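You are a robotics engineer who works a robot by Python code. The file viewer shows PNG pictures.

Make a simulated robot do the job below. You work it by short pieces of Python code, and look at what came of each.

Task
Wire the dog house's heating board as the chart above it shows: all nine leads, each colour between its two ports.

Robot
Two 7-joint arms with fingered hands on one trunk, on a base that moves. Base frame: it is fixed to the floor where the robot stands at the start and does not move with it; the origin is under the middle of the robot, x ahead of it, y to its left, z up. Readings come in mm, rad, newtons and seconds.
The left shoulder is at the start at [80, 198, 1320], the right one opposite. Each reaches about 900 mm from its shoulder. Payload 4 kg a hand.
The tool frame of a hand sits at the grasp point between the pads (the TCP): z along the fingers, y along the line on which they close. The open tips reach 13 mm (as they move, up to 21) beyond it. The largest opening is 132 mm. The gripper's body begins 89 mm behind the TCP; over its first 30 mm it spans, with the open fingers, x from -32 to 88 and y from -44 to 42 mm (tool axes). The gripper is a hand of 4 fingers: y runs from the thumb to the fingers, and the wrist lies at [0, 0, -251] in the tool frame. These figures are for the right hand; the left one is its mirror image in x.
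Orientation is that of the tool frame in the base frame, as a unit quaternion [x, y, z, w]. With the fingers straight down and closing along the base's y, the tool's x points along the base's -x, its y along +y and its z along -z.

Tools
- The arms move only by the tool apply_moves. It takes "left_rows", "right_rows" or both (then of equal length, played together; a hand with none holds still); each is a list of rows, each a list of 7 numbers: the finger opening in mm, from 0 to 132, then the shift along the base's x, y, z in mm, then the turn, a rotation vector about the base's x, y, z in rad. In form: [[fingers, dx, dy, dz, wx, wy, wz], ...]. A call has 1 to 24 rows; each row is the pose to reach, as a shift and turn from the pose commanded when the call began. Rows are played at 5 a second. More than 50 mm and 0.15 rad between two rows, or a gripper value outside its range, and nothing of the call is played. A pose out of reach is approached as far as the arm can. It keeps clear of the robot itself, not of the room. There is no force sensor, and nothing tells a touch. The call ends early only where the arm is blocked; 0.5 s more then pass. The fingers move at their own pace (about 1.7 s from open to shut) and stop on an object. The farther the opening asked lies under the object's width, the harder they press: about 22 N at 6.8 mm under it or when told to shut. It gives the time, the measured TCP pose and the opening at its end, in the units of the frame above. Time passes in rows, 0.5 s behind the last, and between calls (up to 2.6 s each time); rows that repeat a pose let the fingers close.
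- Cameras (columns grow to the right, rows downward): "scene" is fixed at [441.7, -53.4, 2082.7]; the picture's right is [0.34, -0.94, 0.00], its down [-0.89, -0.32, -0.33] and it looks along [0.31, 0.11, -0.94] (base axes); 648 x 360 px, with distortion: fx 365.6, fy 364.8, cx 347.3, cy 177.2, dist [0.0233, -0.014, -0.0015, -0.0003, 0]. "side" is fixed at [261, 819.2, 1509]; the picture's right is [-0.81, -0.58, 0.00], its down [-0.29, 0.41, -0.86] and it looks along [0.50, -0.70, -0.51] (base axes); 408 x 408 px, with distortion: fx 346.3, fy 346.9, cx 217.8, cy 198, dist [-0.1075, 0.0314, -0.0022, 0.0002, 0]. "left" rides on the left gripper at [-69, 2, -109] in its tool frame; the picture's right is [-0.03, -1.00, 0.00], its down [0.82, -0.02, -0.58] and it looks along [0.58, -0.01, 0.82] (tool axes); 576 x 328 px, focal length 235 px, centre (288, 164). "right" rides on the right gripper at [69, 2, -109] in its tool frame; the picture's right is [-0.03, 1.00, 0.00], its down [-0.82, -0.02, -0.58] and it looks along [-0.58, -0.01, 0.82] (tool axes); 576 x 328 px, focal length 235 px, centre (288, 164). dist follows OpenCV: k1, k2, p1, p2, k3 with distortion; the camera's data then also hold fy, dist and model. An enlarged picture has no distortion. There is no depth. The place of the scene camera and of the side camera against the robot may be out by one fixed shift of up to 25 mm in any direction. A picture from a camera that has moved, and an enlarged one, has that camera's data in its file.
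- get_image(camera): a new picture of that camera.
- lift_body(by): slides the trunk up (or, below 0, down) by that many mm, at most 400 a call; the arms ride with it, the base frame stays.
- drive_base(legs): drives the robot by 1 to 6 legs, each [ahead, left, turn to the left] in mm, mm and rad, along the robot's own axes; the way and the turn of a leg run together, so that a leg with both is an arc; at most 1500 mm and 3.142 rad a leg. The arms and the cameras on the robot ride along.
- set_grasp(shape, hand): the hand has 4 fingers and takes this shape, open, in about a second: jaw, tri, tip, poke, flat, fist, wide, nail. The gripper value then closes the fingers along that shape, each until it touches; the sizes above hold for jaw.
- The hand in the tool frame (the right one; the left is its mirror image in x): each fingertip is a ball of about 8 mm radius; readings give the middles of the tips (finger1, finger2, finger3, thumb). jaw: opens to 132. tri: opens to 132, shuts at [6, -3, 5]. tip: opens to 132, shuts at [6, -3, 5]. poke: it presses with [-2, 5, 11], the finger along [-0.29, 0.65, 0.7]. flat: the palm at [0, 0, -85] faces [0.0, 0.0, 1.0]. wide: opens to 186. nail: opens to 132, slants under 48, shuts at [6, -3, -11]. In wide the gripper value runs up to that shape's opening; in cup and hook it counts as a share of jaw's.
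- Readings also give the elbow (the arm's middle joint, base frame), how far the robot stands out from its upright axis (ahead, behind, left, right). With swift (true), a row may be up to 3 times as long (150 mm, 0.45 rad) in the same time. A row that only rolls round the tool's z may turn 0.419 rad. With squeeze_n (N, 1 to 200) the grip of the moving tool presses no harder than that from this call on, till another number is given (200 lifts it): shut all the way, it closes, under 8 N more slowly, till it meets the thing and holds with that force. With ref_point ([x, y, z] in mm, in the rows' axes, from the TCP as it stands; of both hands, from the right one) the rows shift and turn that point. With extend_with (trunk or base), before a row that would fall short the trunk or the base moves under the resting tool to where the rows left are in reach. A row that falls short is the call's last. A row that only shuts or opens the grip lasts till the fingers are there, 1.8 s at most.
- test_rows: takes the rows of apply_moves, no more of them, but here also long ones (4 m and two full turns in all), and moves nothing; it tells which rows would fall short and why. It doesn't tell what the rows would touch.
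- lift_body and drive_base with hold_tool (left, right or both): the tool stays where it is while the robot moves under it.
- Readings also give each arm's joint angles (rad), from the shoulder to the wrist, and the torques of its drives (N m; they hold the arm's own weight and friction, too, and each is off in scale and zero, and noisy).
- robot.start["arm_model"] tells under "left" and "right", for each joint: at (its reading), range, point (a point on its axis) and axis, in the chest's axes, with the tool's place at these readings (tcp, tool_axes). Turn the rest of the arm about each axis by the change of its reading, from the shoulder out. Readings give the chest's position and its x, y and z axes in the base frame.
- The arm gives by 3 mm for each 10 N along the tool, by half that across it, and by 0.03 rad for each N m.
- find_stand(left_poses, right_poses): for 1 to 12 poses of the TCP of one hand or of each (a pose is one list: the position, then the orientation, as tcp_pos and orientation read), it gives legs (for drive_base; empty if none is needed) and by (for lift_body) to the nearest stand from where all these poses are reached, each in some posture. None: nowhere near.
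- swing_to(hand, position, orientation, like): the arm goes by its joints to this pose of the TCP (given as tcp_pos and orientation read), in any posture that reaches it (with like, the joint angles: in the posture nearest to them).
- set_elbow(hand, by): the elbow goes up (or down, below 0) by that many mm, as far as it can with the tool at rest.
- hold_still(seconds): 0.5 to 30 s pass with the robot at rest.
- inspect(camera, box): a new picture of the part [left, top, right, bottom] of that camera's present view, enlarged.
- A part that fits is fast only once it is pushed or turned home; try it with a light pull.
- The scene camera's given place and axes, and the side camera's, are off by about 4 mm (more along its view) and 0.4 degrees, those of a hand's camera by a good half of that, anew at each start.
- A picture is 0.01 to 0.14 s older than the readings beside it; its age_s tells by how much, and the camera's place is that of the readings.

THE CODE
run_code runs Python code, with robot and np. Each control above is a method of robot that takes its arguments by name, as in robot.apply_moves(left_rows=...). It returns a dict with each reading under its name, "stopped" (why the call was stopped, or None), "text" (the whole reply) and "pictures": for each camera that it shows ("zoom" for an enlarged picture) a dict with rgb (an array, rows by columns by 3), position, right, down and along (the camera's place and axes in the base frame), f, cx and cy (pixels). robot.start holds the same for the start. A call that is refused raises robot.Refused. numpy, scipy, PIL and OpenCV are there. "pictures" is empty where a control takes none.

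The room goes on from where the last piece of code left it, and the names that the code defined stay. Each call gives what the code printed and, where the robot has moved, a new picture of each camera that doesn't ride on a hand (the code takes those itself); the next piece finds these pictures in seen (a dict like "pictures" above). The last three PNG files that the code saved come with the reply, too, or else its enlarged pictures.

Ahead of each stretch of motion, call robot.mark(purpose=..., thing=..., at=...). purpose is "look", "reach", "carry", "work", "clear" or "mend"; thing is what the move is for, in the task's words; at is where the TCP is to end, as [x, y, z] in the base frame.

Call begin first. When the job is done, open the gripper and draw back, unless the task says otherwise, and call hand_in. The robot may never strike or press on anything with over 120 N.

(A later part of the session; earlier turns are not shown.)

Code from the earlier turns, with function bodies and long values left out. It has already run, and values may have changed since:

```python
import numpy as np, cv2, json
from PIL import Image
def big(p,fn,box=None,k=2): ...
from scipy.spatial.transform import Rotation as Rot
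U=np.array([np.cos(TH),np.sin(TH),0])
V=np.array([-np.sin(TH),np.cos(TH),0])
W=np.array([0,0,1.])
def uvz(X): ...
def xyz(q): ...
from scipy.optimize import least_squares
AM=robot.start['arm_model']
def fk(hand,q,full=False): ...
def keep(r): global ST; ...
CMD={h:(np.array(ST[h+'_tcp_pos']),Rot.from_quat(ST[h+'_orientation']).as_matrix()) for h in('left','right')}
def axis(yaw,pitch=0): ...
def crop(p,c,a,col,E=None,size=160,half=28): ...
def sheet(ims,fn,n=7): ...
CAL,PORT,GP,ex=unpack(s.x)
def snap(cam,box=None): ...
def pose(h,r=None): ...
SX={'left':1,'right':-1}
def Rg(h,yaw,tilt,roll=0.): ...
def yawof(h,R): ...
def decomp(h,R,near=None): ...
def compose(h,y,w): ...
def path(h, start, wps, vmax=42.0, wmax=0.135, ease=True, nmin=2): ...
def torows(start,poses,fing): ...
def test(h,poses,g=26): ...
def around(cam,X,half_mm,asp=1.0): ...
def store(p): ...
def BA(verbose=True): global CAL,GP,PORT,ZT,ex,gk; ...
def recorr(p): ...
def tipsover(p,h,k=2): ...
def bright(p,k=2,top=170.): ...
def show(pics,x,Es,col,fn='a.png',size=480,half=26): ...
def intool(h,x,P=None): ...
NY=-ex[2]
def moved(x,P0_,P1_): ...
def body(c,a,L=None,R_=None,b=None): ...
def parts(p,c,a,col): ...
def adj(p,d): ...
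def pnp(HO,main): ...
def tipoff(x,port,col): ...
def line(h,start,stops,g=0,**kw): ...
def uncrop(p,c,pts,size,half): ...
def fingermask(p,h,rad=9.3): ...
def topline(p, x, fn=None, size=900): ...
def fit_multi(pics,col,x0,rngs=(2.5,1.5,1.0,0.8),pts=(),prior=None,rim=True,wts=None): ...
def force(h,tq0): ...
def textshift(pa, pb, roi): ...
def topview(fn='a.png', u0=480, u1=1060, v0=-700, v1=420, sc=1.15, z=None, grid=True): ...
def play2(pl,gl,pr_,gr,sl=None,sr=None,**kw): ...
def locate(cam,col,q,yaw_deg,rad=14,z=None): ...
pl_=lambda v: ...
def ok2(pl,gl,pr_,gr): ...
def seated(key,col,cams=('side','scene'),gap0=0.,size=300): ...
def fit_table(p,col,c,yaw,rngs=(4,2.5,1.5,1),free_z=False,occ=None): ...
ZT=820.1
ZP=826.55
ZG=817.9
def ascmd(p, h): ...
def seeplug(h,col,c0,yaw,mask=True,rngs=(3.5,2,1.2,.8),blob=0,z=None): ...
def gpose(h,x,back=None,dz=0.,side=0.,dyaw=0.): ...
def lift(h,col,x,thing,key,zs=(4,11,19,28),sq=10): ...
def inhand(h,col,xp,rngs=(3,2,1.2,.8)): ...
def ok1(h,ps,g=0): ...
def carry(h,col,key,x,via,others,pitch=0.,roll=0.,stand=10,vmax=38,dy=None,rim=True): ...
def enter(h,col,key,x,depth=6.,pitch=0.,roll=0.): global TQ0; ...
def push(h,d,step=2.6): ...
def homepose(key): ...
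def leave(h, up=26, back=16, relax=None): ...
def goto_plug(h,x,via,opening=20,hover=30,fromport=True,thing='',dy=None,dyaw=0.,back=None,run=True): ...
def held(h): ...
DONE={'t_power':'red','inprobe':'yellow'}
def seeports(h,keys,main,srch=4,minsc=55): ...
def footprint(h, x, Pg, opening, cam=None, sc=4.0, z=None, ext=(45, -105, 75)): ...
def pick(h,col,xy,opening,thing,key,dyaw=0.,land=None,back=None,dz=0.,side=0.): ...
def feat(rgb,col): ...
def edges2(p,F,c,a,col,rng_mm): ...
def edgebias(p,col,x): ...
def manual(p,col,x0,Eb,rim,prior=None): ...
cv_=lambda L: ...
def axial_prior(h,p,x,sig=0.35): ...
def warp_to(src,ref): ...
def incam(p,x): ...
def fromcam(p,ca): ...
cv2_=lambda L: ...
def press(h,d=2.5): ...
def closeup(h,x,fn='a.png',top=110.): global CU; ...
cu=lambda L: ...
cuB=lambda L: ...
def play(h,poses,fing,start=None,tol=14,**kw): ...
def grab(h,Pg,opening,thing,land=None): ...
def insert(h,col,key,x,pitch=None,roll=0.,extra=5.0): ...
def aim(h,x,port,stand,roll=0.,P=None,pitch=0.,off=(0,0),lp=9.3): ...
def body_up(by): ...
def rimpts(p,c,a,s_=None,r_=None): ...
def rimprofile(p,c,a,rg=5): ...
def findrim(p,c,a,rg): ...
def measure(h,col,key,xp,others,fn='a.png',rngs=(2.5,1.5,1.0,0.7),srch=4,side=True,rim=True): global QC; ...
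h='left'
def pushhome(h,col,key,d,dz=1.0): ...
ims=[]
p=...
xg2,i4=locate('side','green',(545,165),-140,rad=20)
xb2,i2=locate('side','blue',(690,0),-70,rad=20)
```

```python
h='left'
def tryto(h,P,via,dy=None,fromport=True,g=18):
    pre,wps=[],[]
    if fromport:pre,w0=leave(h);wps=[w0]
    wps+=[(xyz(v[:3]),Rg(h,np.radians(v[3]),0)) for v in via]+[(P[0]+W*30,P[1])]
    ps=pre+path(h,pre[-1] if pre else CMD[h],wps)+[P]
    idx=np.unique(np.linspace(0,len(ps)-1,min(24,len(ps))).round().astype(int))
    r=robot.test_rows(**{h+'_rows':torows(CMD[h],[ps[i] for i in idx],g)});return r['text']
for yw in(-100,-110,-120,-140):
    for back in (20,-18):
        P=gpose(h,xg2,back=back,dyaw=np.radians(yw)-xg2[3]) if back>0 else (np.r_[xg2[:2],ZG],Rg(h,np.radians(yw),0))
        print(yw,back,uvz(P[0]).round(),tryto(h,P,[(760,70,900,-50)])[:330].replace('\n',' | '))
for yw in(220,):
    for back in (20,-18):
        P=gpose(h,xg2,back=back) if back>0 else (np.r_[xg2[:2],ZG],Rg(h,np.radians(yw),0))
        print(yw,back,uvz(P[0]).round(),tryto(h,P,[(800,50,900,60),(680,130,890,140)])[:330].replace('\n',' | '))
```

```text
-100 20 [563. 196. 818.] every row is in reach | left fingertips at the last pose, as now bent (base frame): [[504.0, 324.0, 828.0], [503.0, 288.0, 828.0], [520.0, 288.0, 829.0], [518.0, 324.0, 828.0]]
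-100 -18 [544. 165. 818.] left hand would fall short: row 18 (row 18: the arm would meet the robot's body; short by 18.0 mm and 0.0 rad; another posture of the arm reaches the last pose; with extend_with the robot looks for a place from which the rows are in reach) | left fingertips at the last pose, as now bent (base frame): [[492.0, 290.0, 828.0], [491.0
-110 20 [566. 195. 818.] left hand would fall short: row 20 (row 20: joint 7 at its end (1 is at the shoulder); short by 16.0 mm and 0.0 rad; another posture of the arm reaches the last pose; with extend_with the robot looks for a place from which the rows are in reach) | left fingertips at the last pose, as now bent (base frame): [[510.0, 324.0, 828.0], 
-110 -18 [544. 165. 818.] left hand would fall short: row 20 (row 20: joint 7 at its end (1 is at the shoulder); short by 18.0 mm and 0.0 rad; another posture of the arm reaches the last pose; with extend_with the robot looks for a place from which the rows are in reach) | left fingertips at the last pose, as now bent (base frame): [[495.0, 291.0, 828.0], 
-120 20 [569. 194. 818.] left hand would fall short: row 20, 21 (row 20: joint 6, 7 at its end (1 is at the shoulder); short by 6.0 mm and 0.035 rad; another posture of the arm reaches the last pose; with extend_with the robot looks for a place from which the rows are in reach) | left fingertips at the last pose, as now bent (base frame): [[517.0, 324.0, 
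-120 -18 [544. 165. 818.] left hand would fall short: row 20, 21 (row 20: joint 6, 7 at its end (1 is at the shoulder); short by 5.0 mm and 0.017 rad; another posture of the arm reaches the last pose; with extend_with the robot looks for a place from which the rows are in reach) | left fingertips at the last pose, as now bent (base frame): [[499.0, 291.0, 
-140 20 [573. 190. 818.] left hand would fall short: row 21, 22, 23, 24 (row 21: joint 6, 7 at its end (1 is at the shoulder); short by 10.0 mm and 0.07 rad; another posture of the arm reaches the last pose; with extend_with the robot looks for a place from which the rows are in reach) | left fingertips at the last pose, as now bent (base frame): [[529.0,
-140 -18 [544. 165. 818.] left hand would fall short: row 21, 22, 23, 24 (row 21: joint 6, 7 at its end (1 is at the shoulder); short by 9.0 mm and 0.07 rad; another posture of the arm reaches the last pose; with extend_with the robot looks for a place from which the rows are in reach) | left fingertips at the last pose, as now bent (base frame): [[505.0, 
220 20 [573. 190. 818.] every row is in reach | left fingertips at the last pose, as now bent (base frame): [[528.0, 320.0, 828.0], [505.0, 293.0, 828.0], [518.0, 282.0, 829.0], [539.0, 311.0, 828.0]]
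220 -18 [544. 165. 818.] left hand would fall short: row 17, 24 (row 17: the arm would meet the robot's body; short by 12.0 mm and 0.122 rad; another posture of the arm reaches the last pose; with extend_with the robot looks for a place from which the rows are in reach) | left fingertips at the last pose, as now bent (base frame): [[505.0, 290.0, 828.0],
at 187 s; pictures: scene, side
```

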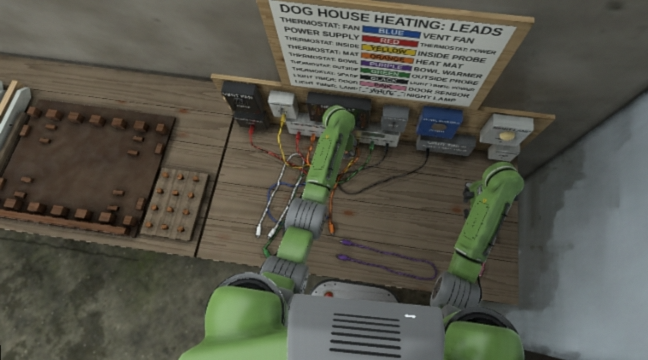

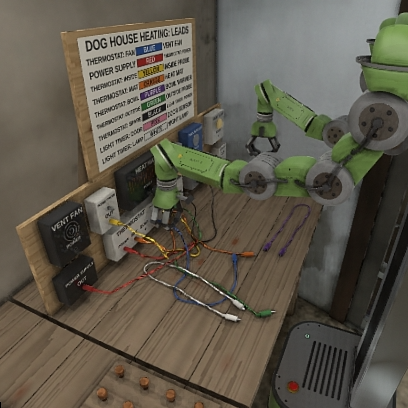

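```python
def tilted(h,xy,yaw,t,zb):
    R=Rot.from_rotvec(np.cross(W,axis(yaw))*t).as_matrix()@Rg(h,yaw,0)
    return np.r_[xy[:2],zb]-R@np.array([SX[h]*18,0,-11.]),R
t_=np.radians(24);yw0=xg2[3]+np.pi
g0=xg2[:3]-axis(xg2[3])*18.5
PA=tilted(h,g0,yw0,t_,ZT+10.4)
print(uvz(PA[0]).round(),uvz(PA[1][:,2]).round(2),uvz(PA[0]-251*PA[1][:,2]).round())
g1=xyz([592,-6,0]);PB=tilted(h,g1,np.radians(45),t_,ZT+10.4)
pre,w0=leave(h)
ps=pre+path(h,pre[-1],[w0,(xyz([780,50,905]),Rg(h,np.radians(15),0)),(PA[0]+W*30,PA[1])])
ps2=path(h,PA,[(PA[0]+W*10-V*12,PA[1]),tilted(h,xyz([560,85,0]),np.radians(42),t_,ZT+24),(PB[0]+W*6,PB[1]),PB],vmax=30)
print(len(ps),len(ps2),ok1(h,ps+[PA]+ps2,18))
print([decomp(h,p_[1]) for p_ in ps[-3:]])
```

```text
[543. 164. 828.] [-0.31 -0.26 -0.91] [ 620.  230. 1057.]
left hand would fall short: row 12, 13, 14, 15, 16, 17, 18, 19, 20, 21, 22, 23, 24 (row 12: the arm would meet the robot's body; short by 39.0 mm and 0.087 rad; another posture of the arm reaches the last pose; with extend_with the robot looks for a place from which the rows are in reach)
left fingertips at the last pose, as now bent (base frame): [[567.0, 83.0, 844.0], [587.0, 109.0, 830.0], [573.0, 119.0, 831.0], [555.0, 91.0, 844.0]]
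15 8 False
[(np.float64(0.6126597542985611), array([-6.17552357e-02,  2.97594648e-01, -4.16181721e-06])), (np.float64(0.6754490799243611), array([-7.77517847e-02,  3.74554863e-01, -1.65925511e-06])), (np.float64(0.7035518174602708), array([-0.08514698,  0.41013367,  0.        ]))]
at 187 s; pictures: scene, side
```

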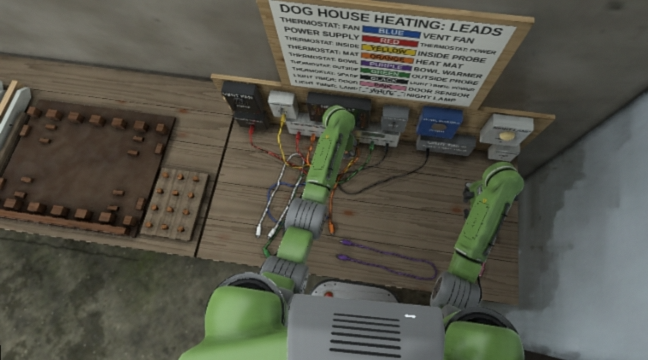

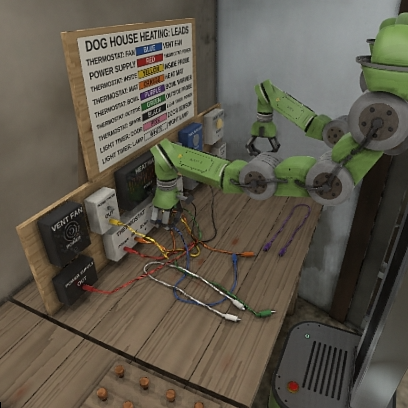

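```python
def tst(h,ps,g=18,dz=0):
    idx=np.unique(np.linspace(0,len(ps)-1,min(24,len(ps))).round().astype(int))
    r=robot.test_rows(**{h+'_rows':torows(CMD[h],[ps[i] for i in idx],g)});t=r['text'].split('\n')[0]
    return t.replace('; with extend_with the robot looks for a place from which the rows are in reach','').replace(' (1 is at the shoulder)','')[:260]+f' /{len(idx)}'
for up in(0,50,100):
  for yw,t in((40,24),(40,18),(40,12),(40,0),(60,20),(15,20)):
    PA=tilted(h,g0,np.radians(yw),np.radians(t),ZT+10.4-up)
    ps=pre+path(h,pre[-1],[w0,(xyz([780,50,905-up]),Rg(h,np.radians(15),0)),(PA[0]+W*30,PA[1])])
    print(up,yw,t,tst(h,ps+[PA]))
```

```text
0 40 24 left hand would fall short: row 12, 13, 14, 15, 16 (row 12: the arm would meet the robot's body; short by 39.0 mm and 0.087 rad; the last pose is in reach with the trunk moved by 50.0 mm) /16
0 40 18 left hand would fall short: row 12, 13, 14, 15, 16 (row 12: the arm would meet the robot's body; short by 29.0 mm and 0.052 rad; the last pose is in reach with the trunk moved by 50.0 mm) /16
0 40 12 left hand would fall short: row 12, 13, 14, 15 (row 12: the arm would meet the robot's body; short by 27.0 mm and 0.052 rad; another posture of the arm reaches the last pose) /16
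0 40 0 every row is in reach /16
0 60 20 left hand would fall short: row 12, 13, 14, 15, 16 (row 12: the arm would meet the robot's body; short by 35.0 mm and 0.122 rad; the last pose is in reach with the trunk moved by 50.0 mm) /16
0 15 20 left hand would fall short: row 12, 13, 14, 15, 16 (row 12: the arm would meet the robot's body; short by 40.0 mm and 0.052 rad; the last pose is in reach with the trunk moved by 50.0 mm) /16
50 40 24 left hand would fall short: row 15 (row 15: the arm would meet the robot's body; short by 7.0 mm and 0.017 rad; another posture of the arm reaches the last pose) /16
50 40 18 every row is in reach /16
50 40 12 every row is in reach /16
50 40 0 left hand would fall short: row 15, 16 (row 15: the arm would meet the robot's body; short by 5.0 mm and 0.017 rad; the last pose is in reach with the trunk moved by -50.0 mm) /16
50 60 20 every row is in reach /16
50 15 20 every row is in reach /16
100 40 24 every row is in reach /16
100 40 18 every row is in reach /16
100 40 12 every row is in reach /16
100 40 0 left hand would fall short: row 15, 16 (row 15: the arm would meet the robot's body; short by 9.0 mm and 0.017 rad; the last pose is in reach with the trunk moved by 50.0 mm) /16
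100 60 20 every row is in reach /16
100 15 20 every row is in reach /16
at 187 s; pictures: scene, side
```

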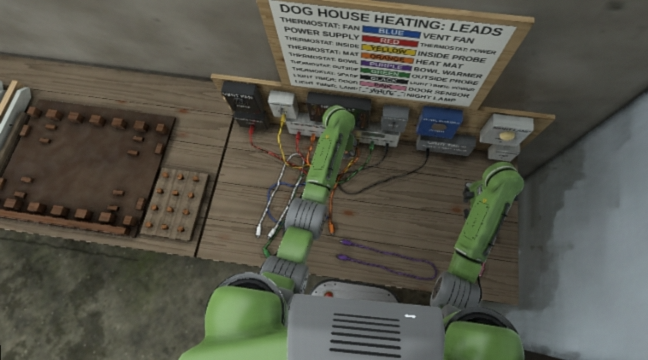

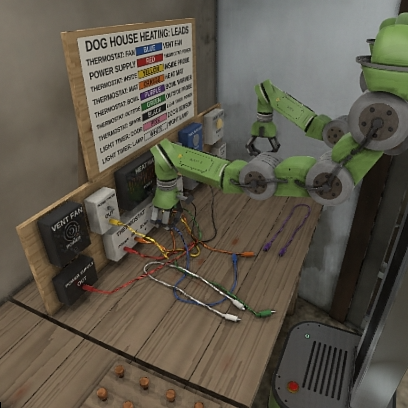

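```python
PA=(np.r_[(xg2[:3]-axis(xg2[3])*0.8)[:2],ZG+0.3],Rg(h,yw0,0))
def Pq(u,v,z,yw):return xyz([u,v,z]),Rg(h,np.radians(yw),0)
psA=pre+path(h,pre[-1],[w0,Pq(780,55,900,12),(PA[0]+W*26,PA[1])])
PB=Pq(585,-28,ZG+0.3,46)
psB=path(h,PA,[Pq(556,156,ZG+9,40),Pq(588,105,ZG+14,40),Pq(599,40,ZG+14,43),(PB[0]+W*6+V*4,PB[1]),PB],vmax=32)
print(len(psA),len(psB),tst(h,psA+[PA]+psB))
xs=np.r_[xyz([585,-28,ZP]),np.radians(-134),0]
print(tryto(h,gpose(h,xs),[(760,0,900,-60)])[:200])
```

```text
15 8 left hand would fall short: row 16 (row 16: the arm would meet the robot's body; short by 4.0 mm and 0.0 rad; another posture of the arm reaches the last pose) /24
every row is in reach
left fingertips at the last pose, as now bent (base frame): [[603.0, 141.0, 828.0], [582.0, 112.0, 828.0], [596.0, 103.0, 829.0], [614.0, 134.0, 828.0]]
at 187 s; pictures: scene, side
```

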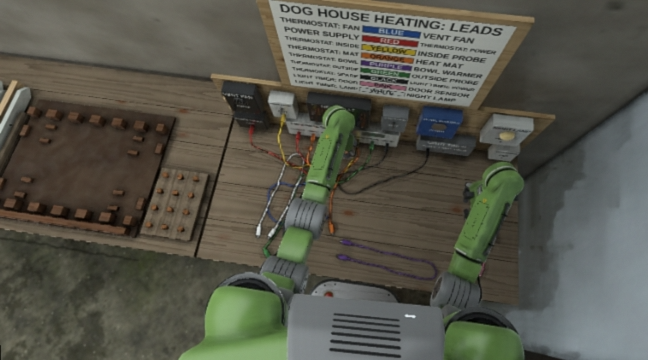

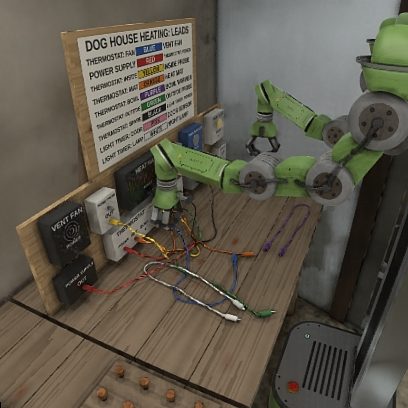

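```python
for t in (0,2,4,6):
  for s_ in (18.8,20.5):
    PA=tilted(h,xg2[:3]-axis(xg2[3])*s_,yw0,np.radians(t),ZG+11.3)
    psA=pre+path(h,pre[-1],[w0,Pq(780,55,900,12),(PA[0]+W*26,PA[1])])
    PB=Pq(585,-28,ZG+0.3,46)
    psB=path(h,PA,[(PA[0]+W*9+U*12-V*7,PA[1]),Pq(590,105,ZG+14,40),Pq(601,40,ZG+14,43),(PB[0]+W*6+V*4,PB[1]),PB],vmax=32)
    print(t,s_,len(psA),len(psB),tst(h,psA+[PA]+psB))
```

```text
0 18.8 15 8 left hand would fall short: row 16 (row 16: the arm would meet the robot's body; short by 4.0 mm and 0.0 rad; another posture of the arm reaches the last pose) /24
0 20.5 15 8 every row is in reach /24
2 18.8 15 8 every row is in reach /24
2 20.5 15 8 every row is in reach /24
4 18.8 15 8 every row is in reach /24
4 20.5 15 8 every row is in reach /24
6 18.8 15 8 every row is in reach /24
6 20.5 15 8 every row is in reach /24
at 187 s; pictures: scene, side
```

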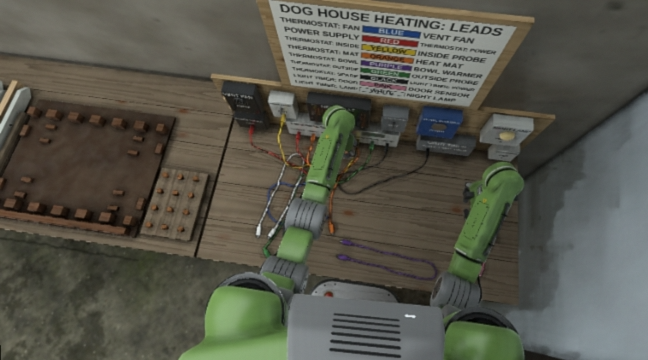

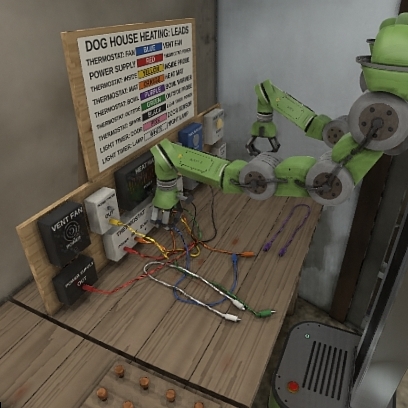

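```python
t_=np.radians(3)
PA=tilted(h,xg2[:3]-axis(xg2[3])*18.8,yw0,t_,ZG+11.3)
psA=pre+path(h,pre[-1],[w0,Pq(780,55,900,12),(PA[0]+W*26,PA[1])])
robot.mark(purpose='clear',thing='blue plug just seated',at=w0[0].tolist())
robot.mark(purpose='reach',thing='green lead, second plug',at=PA[0].tolist())
if play(h,psA,[18]*4+[20]*(len(psA)-4),start=CMD[h]):
    xy,im=seeplug(h,'green',xg2[:3],xg2[3])
    PA=tilted(h,xy[:3]-axis(xy[3])*18.8,xy[3]+np.pi,t_,ZG+11.3)
    fp=footprint(h,xy,PA,20,ext=(60,-90,75))
    sheet([cv2.resize(im,(600,600)),fp],'a.png')
    sheet(seated('t_fan','blue'),'b.png')
```

```text
STOP stopped in row 11 (left hand): the arm was blocked (arm near the robot's body); the commanded pose is now the measured one 202.46727009949979
t: 189.7
left_tcp_pos: [691.3, 230.6, 894.8]
left_orientation: [0.967, 0.253, -0.008, 0.004]
left_grip_width: 19.4
left_shape: nail
left_fingertips: [[-18.0, 18.1, -10.1], [18.0, 18.8, -10.7], [17.7, -18.0, -11.3], [-18.1, -18.5, -11.2]]
left_joint angles: [0.127, -0.609, 1.379, 1.189, 1.066, -2.595, -0.323]
left_joint torques: [-1.04, 5.31, 11.84, 6.58, -0.14, -0.12, -0.09]
left_elbow: [413.4, 136.7, 1066.8]
right_tcp_pos: [845.2, -299.7, 955.2]
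right_orientation: [0.803, -0.597, -0.001, 0.001]
right_grip_width: 17.5
right_shape: nail
right_fingertips: [[18.3, 16.8, -11.1], [-18.5, 16.6, -11.3], [-18.0, -17.1, -10.6], [19.0, -17.2, -11.2]]
right_joint angles: [0.286, -0.429, 1.681, 0.703, 2.11, 2.557, -1.407]
right_joint torques: [-0.25, 7.58, 14.2, 5.73, -0.07, 0.22, -0.04]
right_elbow: [549.9, -277.0, 1124.0]
left joints allow a turn about the tool's z of: [2.793, -0.873]
trunk travel left (down, up): [-708.0, 132.0]
robot x, y, heading: [326.6, -85.6, 0.203]
stands out: [535.0, 275.0, 314.0, 406.0]
chest position: [332.8, -87.5, 1297.8]
chest axes: [[0.9797, 0.2006, -0.0031], [-0.2006, 0.9797, 0.0004], [0.0031, 0.0002, 1.0]]
stopped in row 11 (left hand): the arm was blocked (arm near the robot's body); the commanded pose is now the measured one
at 190 s; pictures: scene, side
```

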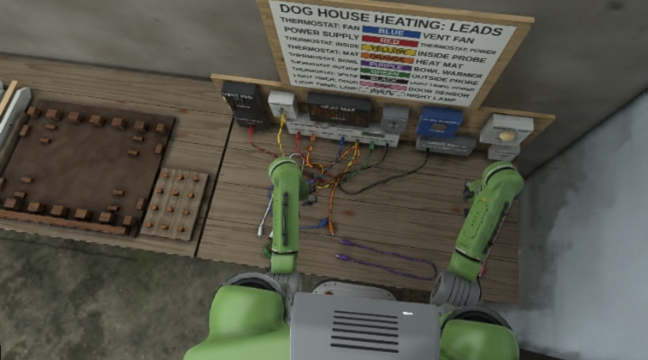

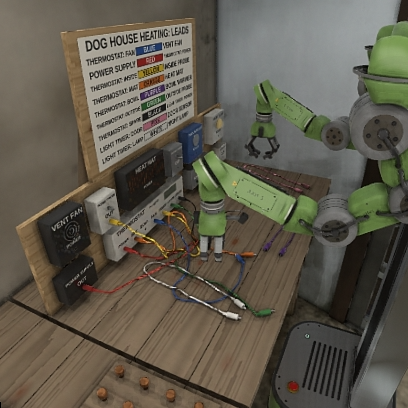

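```python
CMD[h]=pose(h);print(uvz(CMD[h][0]).round(1),decomp(h,CMD[h][1]))
sheet(seated('t_fan','blue'),'b.png')
def shiftz(ps,dz):return [(p_[0]+W*dz,p_[1]) for p_ in ps]
for up in (0,20,40,60,80,110):
  for t in(3,6):
    PA=tilted(h,xg2[:3]-axis(xg2[3])*18.8,yw0,np.radians(t),ZG+11.3)
    psB=path(h,PA,[(PA[0]+W*9+U*12-V*7,PA[1]),Pq(592,105,ZG+14,40),Pq(603,40,ZG+14,43),(PB[0]+W*6+V*4,PB[1]),PB],vmax=32)
    psA=path(h,(CMD[h][0]+W*up,CMD[h][1]),[(PA[0]+W*26,PA[1])],vmax=30)
    print(up,t,tst(h,shiftz(psA+[PA]+psB,-up)))
```

```text
[723.7  85.3 894.8] (np.float64(0.30706349438463115), array([-7.17401835e-03,  1.63952818e-02,  3.23224099e-05]))
t_fan blue [('side', np.float64(-0.3), [-1.3, 0.3], 104), ('scene', np.float64(-0.3), [-1.1, -1.5], 106)]
0 3 every row is in reach /17
0 6 left hand would fall short: row 5, 6, 7, 8 (row 5: the arm would meet the robot's body; short by 22.0 mm and 0.052 rad; another posture of the arm reaches the last pose) /17
20 3 every row is in reach /17
20 6 every row is in reach /17
40 3 every row is in reach /18
40 6 every row is in reach /18
60 3 every row is in reach /18
60 6 every row is in reach /18
80 3 every row is in reach /18
80 6 every row is in reach /18
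110 3 every row is in reach /19
110 6 every row is in reach /19
at 190 s; pictures: scene, side, b.png
```

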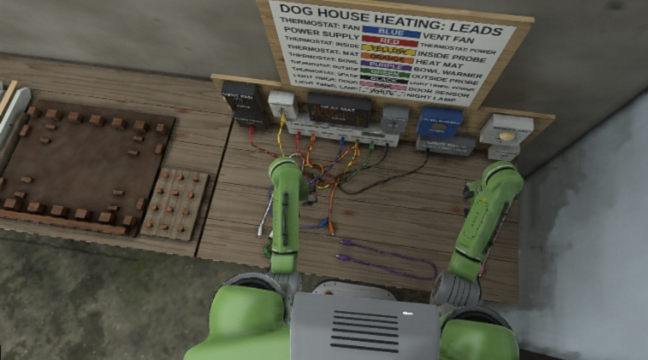

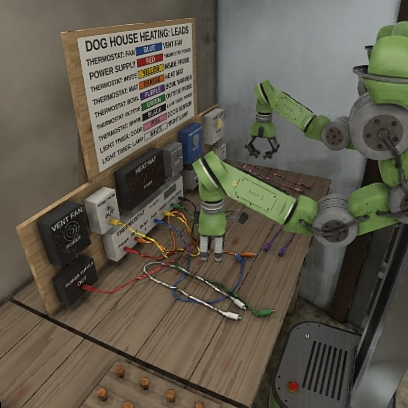

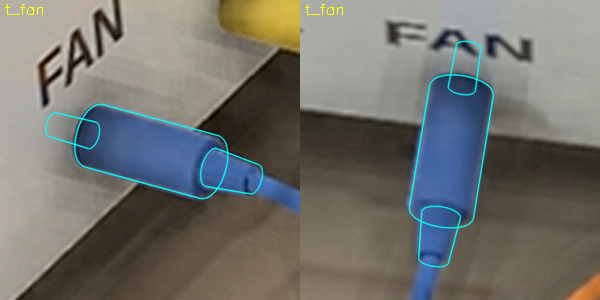

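```python
PA=tilted(h,xg2[:3]-axis(xg2[3])*18.8,yw0,t_,ZG+11.3)
robot.mark(purpose='reach',thing='green lead, second plug',at=PA[0].tolist())
body_up(50)
psA=path(h,CMD[h],[Pq(640,128,876,30),(PA[0]+W*26,PA[1])],vmax=30)
print(tst(h,psA+[PA]))
if play(h,psA,20,start=CMD[h]):
    xy,im=seeplug(h,'green',xg2[:3],xg2[3])
    PA=tilted(h,xy[:3]-axis(xy[3])*18.8,xy[3]+np.pi,t_,ZG+11.3)
    fp=footprint(h,xy,PA,20,ext=(60,-90,75))
    sheet([cv2.resize(im,(600,600)),fp],'a.png')
```

```text
[ 307. -154. 1348.] [array([-0.6, -0.2,  1.5]), array([-0.9, -1.2,  0.4])]
every row is in reach /10
STOP stopped in row 4 (left hand): the arm was blocked (arm near the robot's body); the commanded pose is now the measured one 168.87763520661412
t: 192.1
left_tcp_pos: [652.4, 242.1, 910.2]
left_orientation: [0.954, 0.301, -0.001, 0.001]
left_grip_width: 19.4
left_shape: nail
left_fingertips: [[-18.0, 18.1, -10.1], [18.0, 18.8, -10.7], [17.7, -18.0, -11.3], [-18.1, -18.5, -11.2]]
left_joint angles: [0.201, -0.695, 1.232, 1.388, 0.981, -2.492, -0.384]
left_joint torques: [-1.15, 3.81, 10.95, 6.58, -0.13, -0.11, -0.05]
left_elbow: [375.3, 123.1, 1092.1]
right_tcp_pos: [843.4, -301.0, 1005.4]
right_orientation: [0.803, -0.597, -0.001, 0.001]
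right_grip_width: 17.5
right_shape: nail
right_fingertips: [[18.3, 16.8, -11.1], [-18.5, 16.6, -11.3], [-18.0, -17.1, -10.6], [19.0, -17.2, -11.2]]
right_joint angles: [0.288, -0.424, 1.681, 0.71, 2.091, 2.583, -1.428]
right_joint torques: [-0.61, 7.55, 14.41, 5.09, -0.04, 0.16, 0.02]
right_elbow: [548.6, -277.3, 1175.1]
left joints allow a turn about the tool's z of: [2.793, 0.0]
trunk travel left (down, up): [-756.0, 84.0]
robot x, y, heading: [326.6, -85.6, 0.203]
stands out: [534.0, 275.0, 333.0, 406.0]
chest position: [330.6, -89.8, 1346.3]
chest axes: [[0.9797, 0.2005, -0.0021], [-0.2005, 0.9797, 0.0003], [0.0022, 0.0001, 1.0]]
stopped in row 4 (left hand): the arm was blocked (arm near the robot's body); the commanded pose is now the measured one
at 192 s; pictures: scene, side
```

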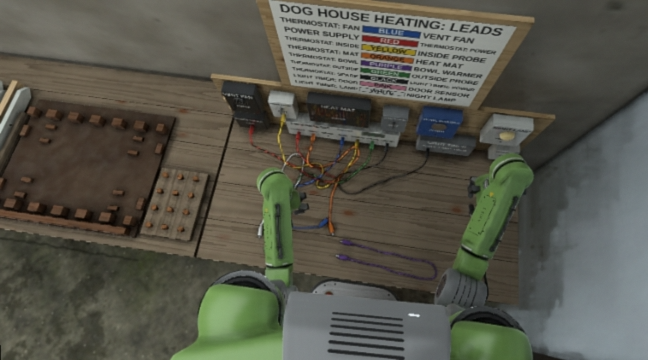

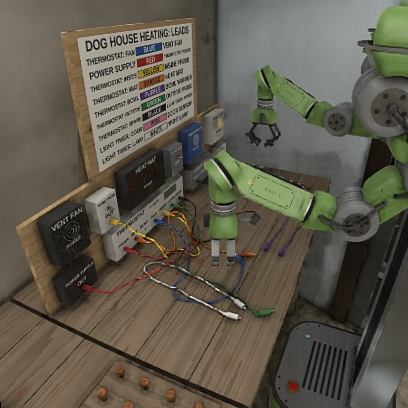

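```python
CMD[h]=pose(h)
def segd(p,a,b):
    t=np.clip((p-a)@(b-a)/((b-a)@(b-a)),0,1);return np.linalg.norm(p-a-t*(b-a))
def camclear(h,q):
    T,R,pts,axs=fk(h,q,True);c=T+R@np.array([-69*SX[h],2,-109.]);a=pts[4]-axs[4]*((pts[4]-pts[3])@axs[4]);b=pts[5]
    return segd(c,a,b),np.degrees(np.arcsin(-axs[4][2])),c,a,b
for q in ([0.201,-0.695,1.232,1.388,0.981,-2.492,-0.384],[0.127,-0.609,1.379,1.189,1.066,-2.595,-0.323],robot.start['arm_model']['left']['at']):
    print([np.round(v_,1) for v_ in camclear(h,np.array(q))], fk(h,np.array(q),True)[2].round())
p=around('side',pose(h)[0]+W*130-U*60,230);Image.fromarray(cv2.resize(bright(p,1,170.),None,fx=2,fy=2,interpolation=cv2.INTER_CUBIC)).save('a.png')
p=around('scene',pose(h)[0]+W*130-U*60,200);Image.fromarray(cv2.resize(bright(p,1,170.),None,fx=2,fy=2,interpolation=cv2.INTER_CUBIC)).save('b.png')
```

```text
[np.float64(111.4), np.float64(20.4), array([ 317.9,  228.9, -324.5]), array([ 100. ,  201.4, -288.3]), array([ 380.2,  258.4, -182.1])] [[  78.  197.  100.]
 [  78.  197.    0.]
 [ -27.  175. -129.]
 [  88.  199. -255.]
 [ 190.  220. -254.]
 [ 380.  258. -182.]
 [ 380.  258. -252.]]
[np.float64(105.8), np.float64(22.3), array([ 351.8,  216.3, -291.8]), array([ 138.4,  204.6, -266.2]), array([ 418.4,  240.4, -150.3])] [[  78.  197.  100.]
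 [  78.  197.    0.]
 [ -17.  185. -138.]
 [ 125.  203. -233.]
 [ 228.  216. -229.]
 [ 418.  240. -150.]
 [ 418.  240. -220.]]
[np.float64(158.2), np.float64(27.0), array([ 490.7,  317.9, -222.3]), array([ 164.5,  226.7, -218.7]), array([421.3, 315.7, -80.1])] [[  78.  197.  100.]
 [  78.  197.    0.]
 [  -8.  167. -141.]
 [ 149.  221. -187.]
 [ 247.  255. -174.]
 [ 421.  316.  -80.]
 [ 422.  316. -150.]]
at 192 s; pictures: a.png, b.png
```

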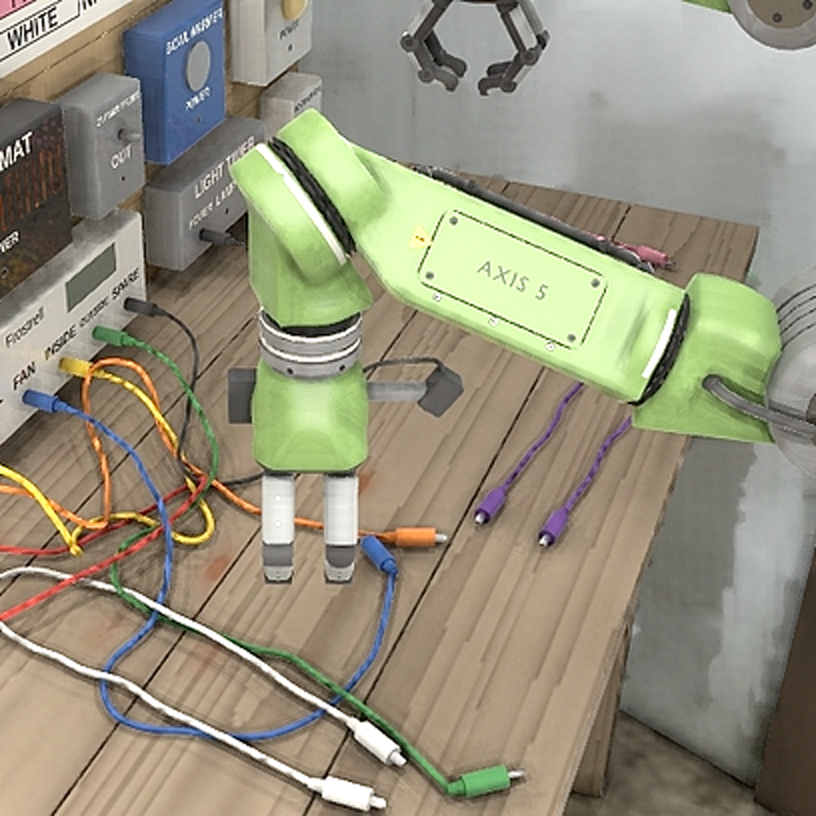

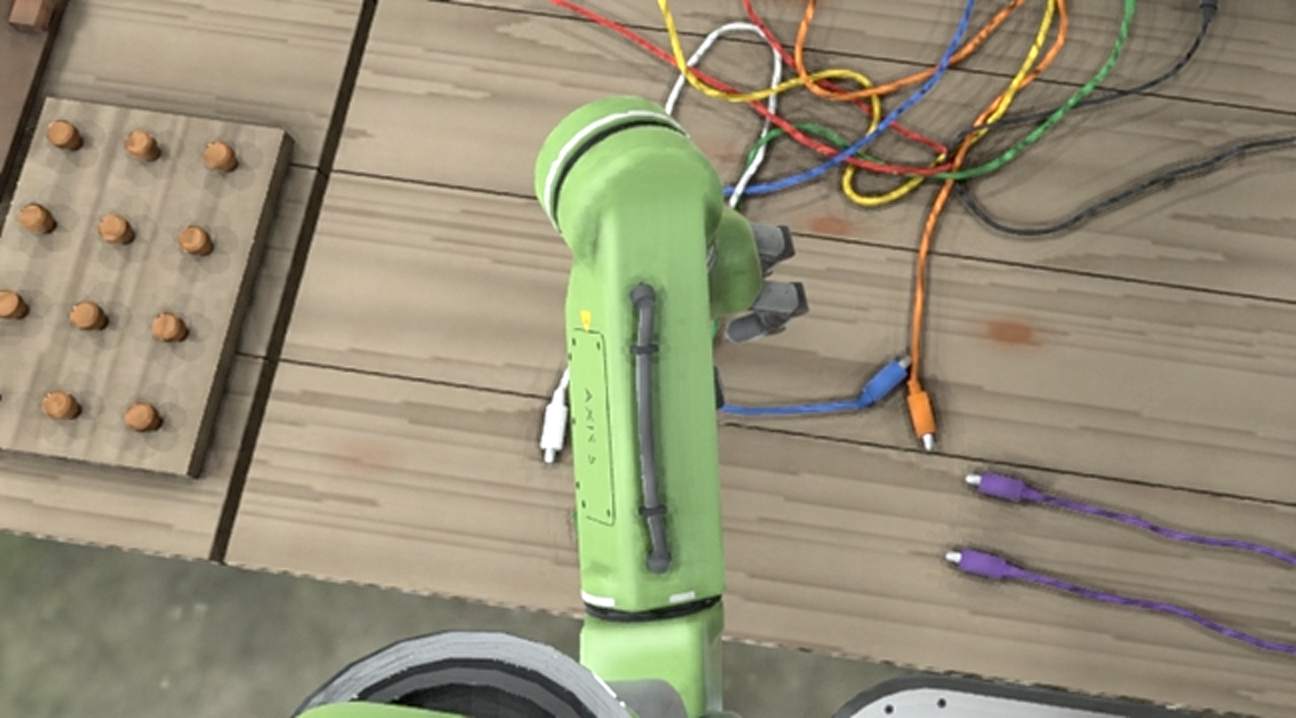

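```python
def postures(h,T,R,q0,chest=None,j2s=np.arange(-1.15,0.2,0.1)):
    c=np.array(ST['chest position']) if chest is None else chest;Cx=np.array(ST['chest axes']).T;Tc=Cx.T@(T-c);Rc=Cx.T@R;lo,hi=np.array(AM[h]['range']).T;out=[]
    for j2 in j2s:
        def f(y):
            q=np.insert(y,1,j2);t,Rr=fk(h,q);return np.r_[(t-Tc)/300,Rot.from_matrix(Rr@Rc.T).as_rotvec()]
        y0=np.clip(np.delete(np.array(q0,float),1),np.delete(lo,1)+1e-3,np.delete(hi,1)-1e-3)
        s=least_squares(f,y0,bounds=(np.delete(lo,1),np.delete(hi,1)))
        if np.abs(s.fun).max()<3e-3:
            q=np.insert(s.x,1,j2);d,sl,*_=camclear(h,q);out.append((q.round(2).tolist(),round(d),round(sl)))
    return out
q0=ST[h+'_joint angles']
for nm,P in(('now',CMD[h]),('low here',(CMD[h][0]-W*55,CMD[h][1])),('hover',(PA[0]+W*26,PA[1])),('grip',PA),('mid',Pq(603,40,ZG+14,43)),('end',PB)):
    print(nm)
    for o in postures(h,*P,q0):print('   ',o)
```

```text
now
    ([0.21, -0.85, 1.51, 1.14, 0.83, -2.27, -0.55], 124, 14)
    ([0.21, -0.75, 1.34, 1.29, 0.91, -2.4, -0.46], 116, 18)
    ([0.21, -0.65, 1.17, 1.42, 1.01, -2.53, -0.36], 109, 21)
    ([0.21, -0.55, 1.0, 1.54, 1.12, -2.66, -0.25], 103, 25)
    ([0.21, -0.45, 0.84, 1.66, 1.26, -2.82, -0.11], 97, 28)
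low here
    ([0.21, -0.85, 1.5, 0.98, 0.67, -2.0, -0.71], 139, 4)
    ([0.21, -0.75, 1.3, 1.17, 0.73, -2.12, -0.64], 132, 8)
    ([0.21, -0.65, 1.11, 1.32, 0.8, -2.23, -0.57], 126, 12)
    ([0.21, -0.55, 0.92, 1.47, 0.87, -2.33, -0.51], 120, 16)
    ([0.21, -0.45, 0.74, 1.6, 0.93, -2.43, -0.44], 115, 18)
    ([0.21, -0.35, 0.56, 1.72, 1.0, -2.51, -0.37], 110, 21)
    ([0.21, -0.25, 0.38, 1.84, 1.06, -2.59, -0.31], 106, 23)
    ([0.21, -0.15, 0.19, 1.95, 1.11, -2.65, -0.26], 103, 24)
    ([0.21, -0.05, 0.0, 2.06, 1.15, -2.7, -0.22], 101, 25)
    ([0.21, 0.05, -0.19, 2.16, 1.17, -2.72, -0.2], 100, 26)
    ([0.21, 0.15, -0.39, 2.26, 1.16, -2.71, -0.21], 101, 25)
hover
    ([0.66, -1.15, 1.31, 1.45, 0.69, -2.05, -0.84], 135, 3)
    ([0.66, -1.05, 1.16, 1.56, 0.75, -2.14, -0.78], 130, 6)
    ([0.66, -0.95, 1.01, 1.67, 0.8, -2.23, -0.73], 125, 9)
    ([0.66, -0.85, 0.85, 1.78, 0.86, -2.32, -0.67], 120, 12)
    ([0.66, -0.75, 0.69, 1.88, 0.91, -2.4, -0.62], 115, 15)
    ([0.66, -0.65, 0.53, 1.99, 0.97, -2.48, -0.56], 110, 17)
    ([0.66, -0.55, 0.36, 2.09, 1.03, -2.55, -0.5], 107, 19)
    ([0.66, -0.45, 0.18, 2.19, 1.08, -2.61, -0.45], 104, 20)
    ([0.66, -0.35, 0.0, 2.29, 1.11, -2.65, -0.42], 101, 21)
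    ([0.66, -0.25, -0.19, 2.39, 1.13, -2.67, -0.4], 101, 22)
    ([0.66, -0.15, -0.39, 2.49, 1.12, -2.66, -0.41], 101, 22)
grip
    ([0.66, -1.15, 1.33, 1.34, 0.63, -1.92, -0.91], 142, -2)
    ([0.66, -1.05, 1.17, 1.47, 0.67, -2.01, -0.86], 137, 1)
    ([0.66, -0.95, 1.01, 1.59, 0.72, -2.1, -0.81], 133, 4)
    ([0.66, -0.85, 0.84, 1.7, 0.77, -2.18, -0.76], 128, 7)
    ([0.66, -0.75, 0.68, 1.82, 0.81, -2.25, -0.72], 124, 10)
    ([0.66, -0.65, 0.51, 1.92, 0.86, -2.32, -0.67], 120, 12)
    ([0.66, -0.55, 0.33, 2.03, 0.9, -2.38, -0.63], 116, 14)
    ([0.66, -0.45, 0.15, 2.14, 0.93, -2.42, -0.6], 114, 15)
    ([0.66, -0.35, -0.03, 2.24, 0.95, -2.45, -0.58], 112, 16)
    ([0.66, -0.25, -0.23, 2.34, 0.96, -2.46, -0.57], 111, 17)
    ([0.66, -0.15, -0.43, 2.43, 0.95, -2.45, -0.58], 112, 16)
mid
    ([-0.0, -1.15, 1.34, 1.38, 0.62, -1.91, -0.2], 151, 0)
    ([-0.0, -1.05, 1.18, 1.5, 0.66, -2.0, -0.15], 148, 3)
    ([-0.0, -0.95, 1.02, 1.61, 0.71, -2.08, -0.11], 144, 7)
    ([-0.0, -0.85, 0.86, 1.72, 0.75, -2.16, -0.06], 141, 10)
    ([-0.0, -0.75, 0.7, 1.83, 0.8, -2.23, -0.02], 138, 12)
    ([-0.0, -0.65, 0.53, 1.94, 0.84, -2.3, 0.03], 135, 15)
    ([-0.0, -0.55, 0.36, 2.05, 0.88, -2.36, 0.07], 132, 17)
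    ([-0.0, -0.45, 0.18, 2.15, 0.92, -2.41, 0.1], 130, 18)
    ([-0.0, -0.35, 0.0, 2.25, 0.94, -2.44, 0.13], 129, 19)
    ([-0.0, -0.25, -0.19, 2.35, 0.95, -2.46, 0.14], 128, 19)
    ([-0.0, -0.15, -0.39, 2.45, 0.94, -2.45, 0.13], 129, 19)
end
    ([-0.33, -1.15, 1.31, 1.37, 0.59, -1.85, 0.15], 157, -2)
    ([-0.33, -1.05, 1.15, 1.49, 0.63, -1.94, 0.2], 155, 1)
    ([-0.33, -0.95, 0.99, 1.61, 0.67, -2.02, 0.24], 154, 4)
    ([-0.33, -0.85, 0.82, 1.72, 0.72, -2.1, 0.28], 152, 7)
    ([-0.33, -0.75, 0.66, 1.83, 0.76, -2.17, 0.32], 150, 10)
    ([-0.33, -0.65, 0.49, 1.94, 0.79, -2.23, 0.36], 148, 12)
    ([-0.33, -0.55, 0.31, 2.05, 0.83, -2.28, 0.39], 146, 14)
    ([-0.33, -0.45, 0.13, 2.15, 0.86, -2.32, 0.42], 145, 15)
    ([-0.33, -0.35, -0.05, 2.25, 0.87, -2.35, 0.44], 144, 16)
    ([-0.33, -0.25, -0.25, 2.35, 0.88, -2.35, 0.44], 144, 16)
    ([-0.33, -0.15, -0.45, 2.45, 0.87, -2.34, 0.43], 144, 16)
at 192 s; pictures: none, as the robot has not moved
```

```python
t_=np.radians(2)
PA=tilted(h,xg2[:3]-axis(xg2[3])*18.8,yw0,t_,ZG+11.3)
psA=path(h,CMD[h],[Pq(678,109,868,21),Pq(620,136,848,28),(PA[0]+W*21,PA[1])],vmax=26)
print(len(psA),tst(h,psA+[PA]))
robot.mark(purpose='reach',thing='green lead, second plug',at=PA[0].tolist())
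if play(h,psA,20,start=CMD[h]):
    print(camclear(h,np.array(ST[h+'_joint angles']))[:2])
    xy,im=seeplug(h,'green',xg2[:3],xg2[3])
    PA=tilted(h,xy[:3]-axis(xy[3])*18.8,xy[3]+np.pi,t_,ZG+11.3)
    fp=footprint(h,xy,PA,20,ext=(60,-90,75))
    sheet([cv2.resize(im,(600,600)),fp],'a.png')
```

```text
9 every row is in reach /10
STOP stopped in row 6 (left hand): the arm was blocked (arm near the robot's body); the commanded pose is now the measured one 117.13730008492865
t: 193.9
left_tcp_pos: [613.9, 252.1, 855.6]
left_orientation: [0.952, 0.306, -0.001, 0.002]
left_grip_width: 19.4
left_shape: nail
left_fingertips: [[-18.0, 18.1, -10.1], [18.0, 18.8, -10.7], [17.7, -18.0, -11.3], [-18.1, -18.5, -11.2]]
left_joint angles: [0.293, -0.71, 1.0, 1.534, 0.848, -2.302, -0.6]
left_joint torques: [-1.28, 2.84, 9.73, 6.51, -0.15, -0.12, -0.1]
left_elbow: [343.1, 107.0, 1065.4]
right_tcp_pos: [843.4, -300.9, 1005.4]
right_orientation: [0.803, -0.597, -0.001, 0.001]
right_grip_width: 17.5
right_shape: nail
right_fingertips: [[18.3, 16.8, -11.1], [-18.5, 16.6, -11.3], [-18.0, -17.1, -10.6], [19.0, -17.2, -11.2]]
right_joint angles: [0.288, -0.421, 1.679, 0.714, 2.077, 2.599, -1.442]
right_joint torques: [-0.73, 8.08, 13.85, 5.16, -0.02, 0.16, 0.04]
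right_elbow: [547.8, -274.9, 1172.8]
left joints allow a turn about the tool's z of: [2.618, 0.0]
trunk travel left (down, up): [-752.0, 88.0]
robot x, y, heading: [326.6, -85.6, 0.203]
stands out: [534.0, 275.0, 351.0, 406.0]
chest position: [331.1, -88.5, 1342.1]
chest axes: [[0.9797, 0.2005, -0.002], [-0.2005, 0.9797, 0.0001], [0.002, 0.0003, 1.0]]
stopped in row 6 (left hand): the arm was blocked (arm near the robot's body); the commanded pose is now the measured one
at 194 s; pictures: scene, side
```

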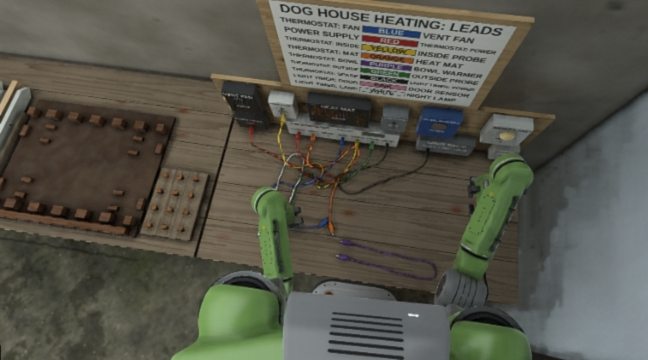

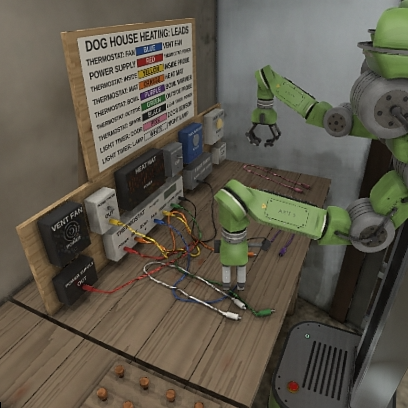

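```python
def drive(ahead,left,turn=0.,**kw):
    r=keep(robot.drive_base(legs=[[ahead,left,turn]],**kw))
    for h_ in CMD:CMD[h_]=pose(h_)
    print(r['stopped'],r['robot x, y, heading'],uvz(r['chest position']).round(),[(h_,uvz(CMD[h_][0]).round(1)) for h_ in CMD])
robot.mark(purpose='reach',thing='green lead, second plug',at=PA[0].tolist())
drive(-125,50)
t_=0.
PA=tilted(h,xg2[:3]-axis(xg2[3])*18.5,yw0,t_,ZG+11.2)
psA=path(h,CMD[h],[(PA[0]+W*24,PA[1])],vmax=20)
print(len(psA),tst(h,psA+[PA]))
if play(h,psA,20,start=CMD[h]):
    xy,im=seeplug(h,'green',xg2[:3],xg2[3])
    PA=tilted(h,xy[:3]-axis(xy[3])*18.5,xy[3]+np.pi,t_,ZG+11.2)
    fp=footprint(h,xy,PA,20,ext=(60,-90,75))
    sheet([cv2.resize(im,(600,600)),fp],'a.png')
```

```text
None [198.4, -63.7, 0.202] [ 179. -102. 1343.] [('left', array([525. , 172.6, 854.9])), ('right', array([ 637.5, -413.5, 1007.1]))]
4 every row is in reach /5
t 197.0 left [544.9 163.5 841.9] err [ 0.1 -2.2 -0.2] [-0.3  0.2  0.3] grip 19.4 q [ 0.25 -0.66  1.02  1.43  0.8  -2.23 -0.31] chest [ 180. -104. 1343.]
left green [545.9 165.7 826.6] [-139.8   -0. ] res 0.08 101 tool (array([ 0.7,  0.7, 15.5]), array([-179.9,    0. ]))
at 197 s; pictures: scene, side, a.png
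```

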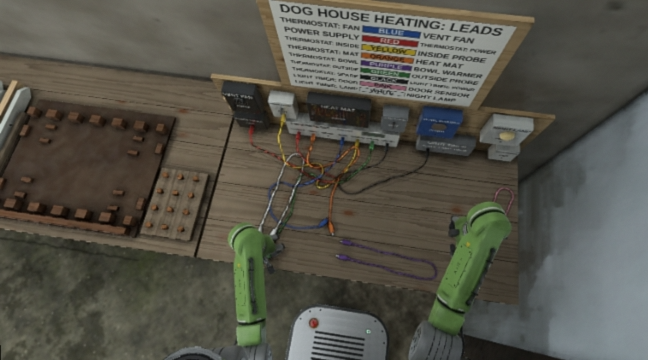

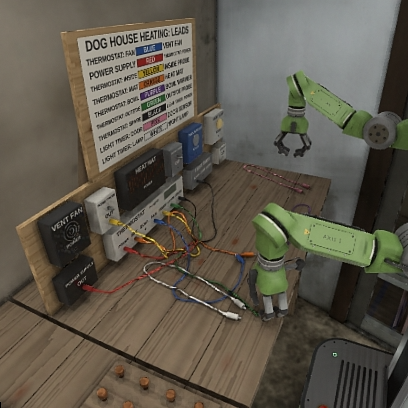

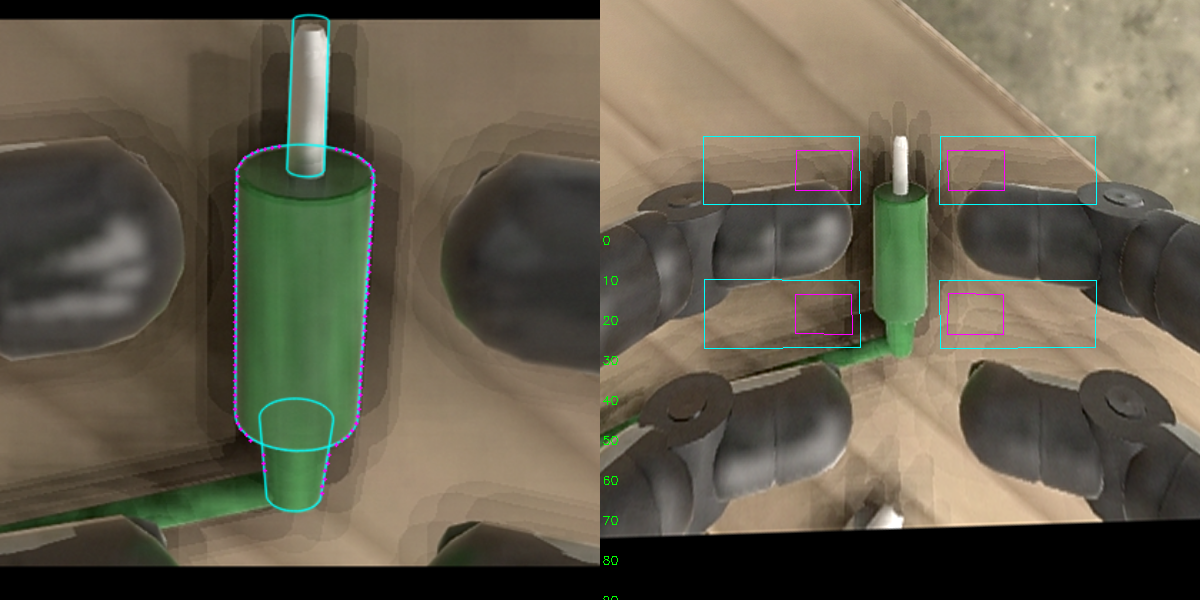

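```python
grab(h,PA,20,'green lead, second plug')
big(snap(h),'b.png',k=1.6)
if held(h):
    anc=np.array([720,122.])
    def arc(a,z,yw,r=169):
        e=anc+r*np.array([np.cos(np.radians(a)),np.sin(np.radians(a))]);c=e-23.5*np.array([np.cos(np.radians(yw)),np.sin(np.radians(yw))]);return Pq(c[0],c[1],z,yw)
    PB=arc(222,ZG+0.4,42,174)
    robot.mark(purpose='carry',thing='green plug out from beside the white plugs',at=PB[0].tolist())
    psB=[(PA[0]+W*4,PA[1])]+path(h,(PA[0]+W*4,PA[1]),[arc(167,ZG+13,40),arc(190,ZG+15,41,166),arc(215,ZG+11,42,171),(PB[0]+W*3,PB[1]),PB],vmax=28)
    print(len(psB),tst(h,psB,0))
    play(h,psB,0,start=CMD[h],squeeze_n=8)
    big(snap(h),'a.png',k=1.6);print(ST[h+'_fingertips'])
    p=around('side',xyz([660,60,830]),160);Image.fromarray(cv2.resize(bright(p,1,170.),None,fx=2.2,fy=2.2,interpolation=cv2.INTER_CUBIC)).save('c.png')
```

```text
t 199.6 left [547.3 165.9 818. ] err [ 1.  -0.1 -0.1] [-0.2  0.2 -0.2] grip 6.3 q [ 0.25 -0.62  0.94  1.4   0.75 -2.14 -0.38] chest [ 180. -104. 1343.]
[[-18.4, 10.3, -11.4], [17.7, 6.6, -11.0], [18.1, -11.8, -10.6], [-18.1, -13.5, -10.9]]
9 every row is in reach /9
t 202.3 left [575.1 -13.2 818.9] err [ 1.9 -3.   0.6] [-0.1  0.1 -0.1] grip 4.6 q [-0.32 -0.54  1.01  1.24  0.73 -2.12  0.21] chest [ 181. -104. 1341.]
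[[-17.7, 10.0, -10.4], [17.7, 6.6, -11.0], [17.1, -10.4, -11.3], [-18.0, -12.3, -11.7]]
at 202 s; pictures: scene, side, b.png, a.png, c.png
```

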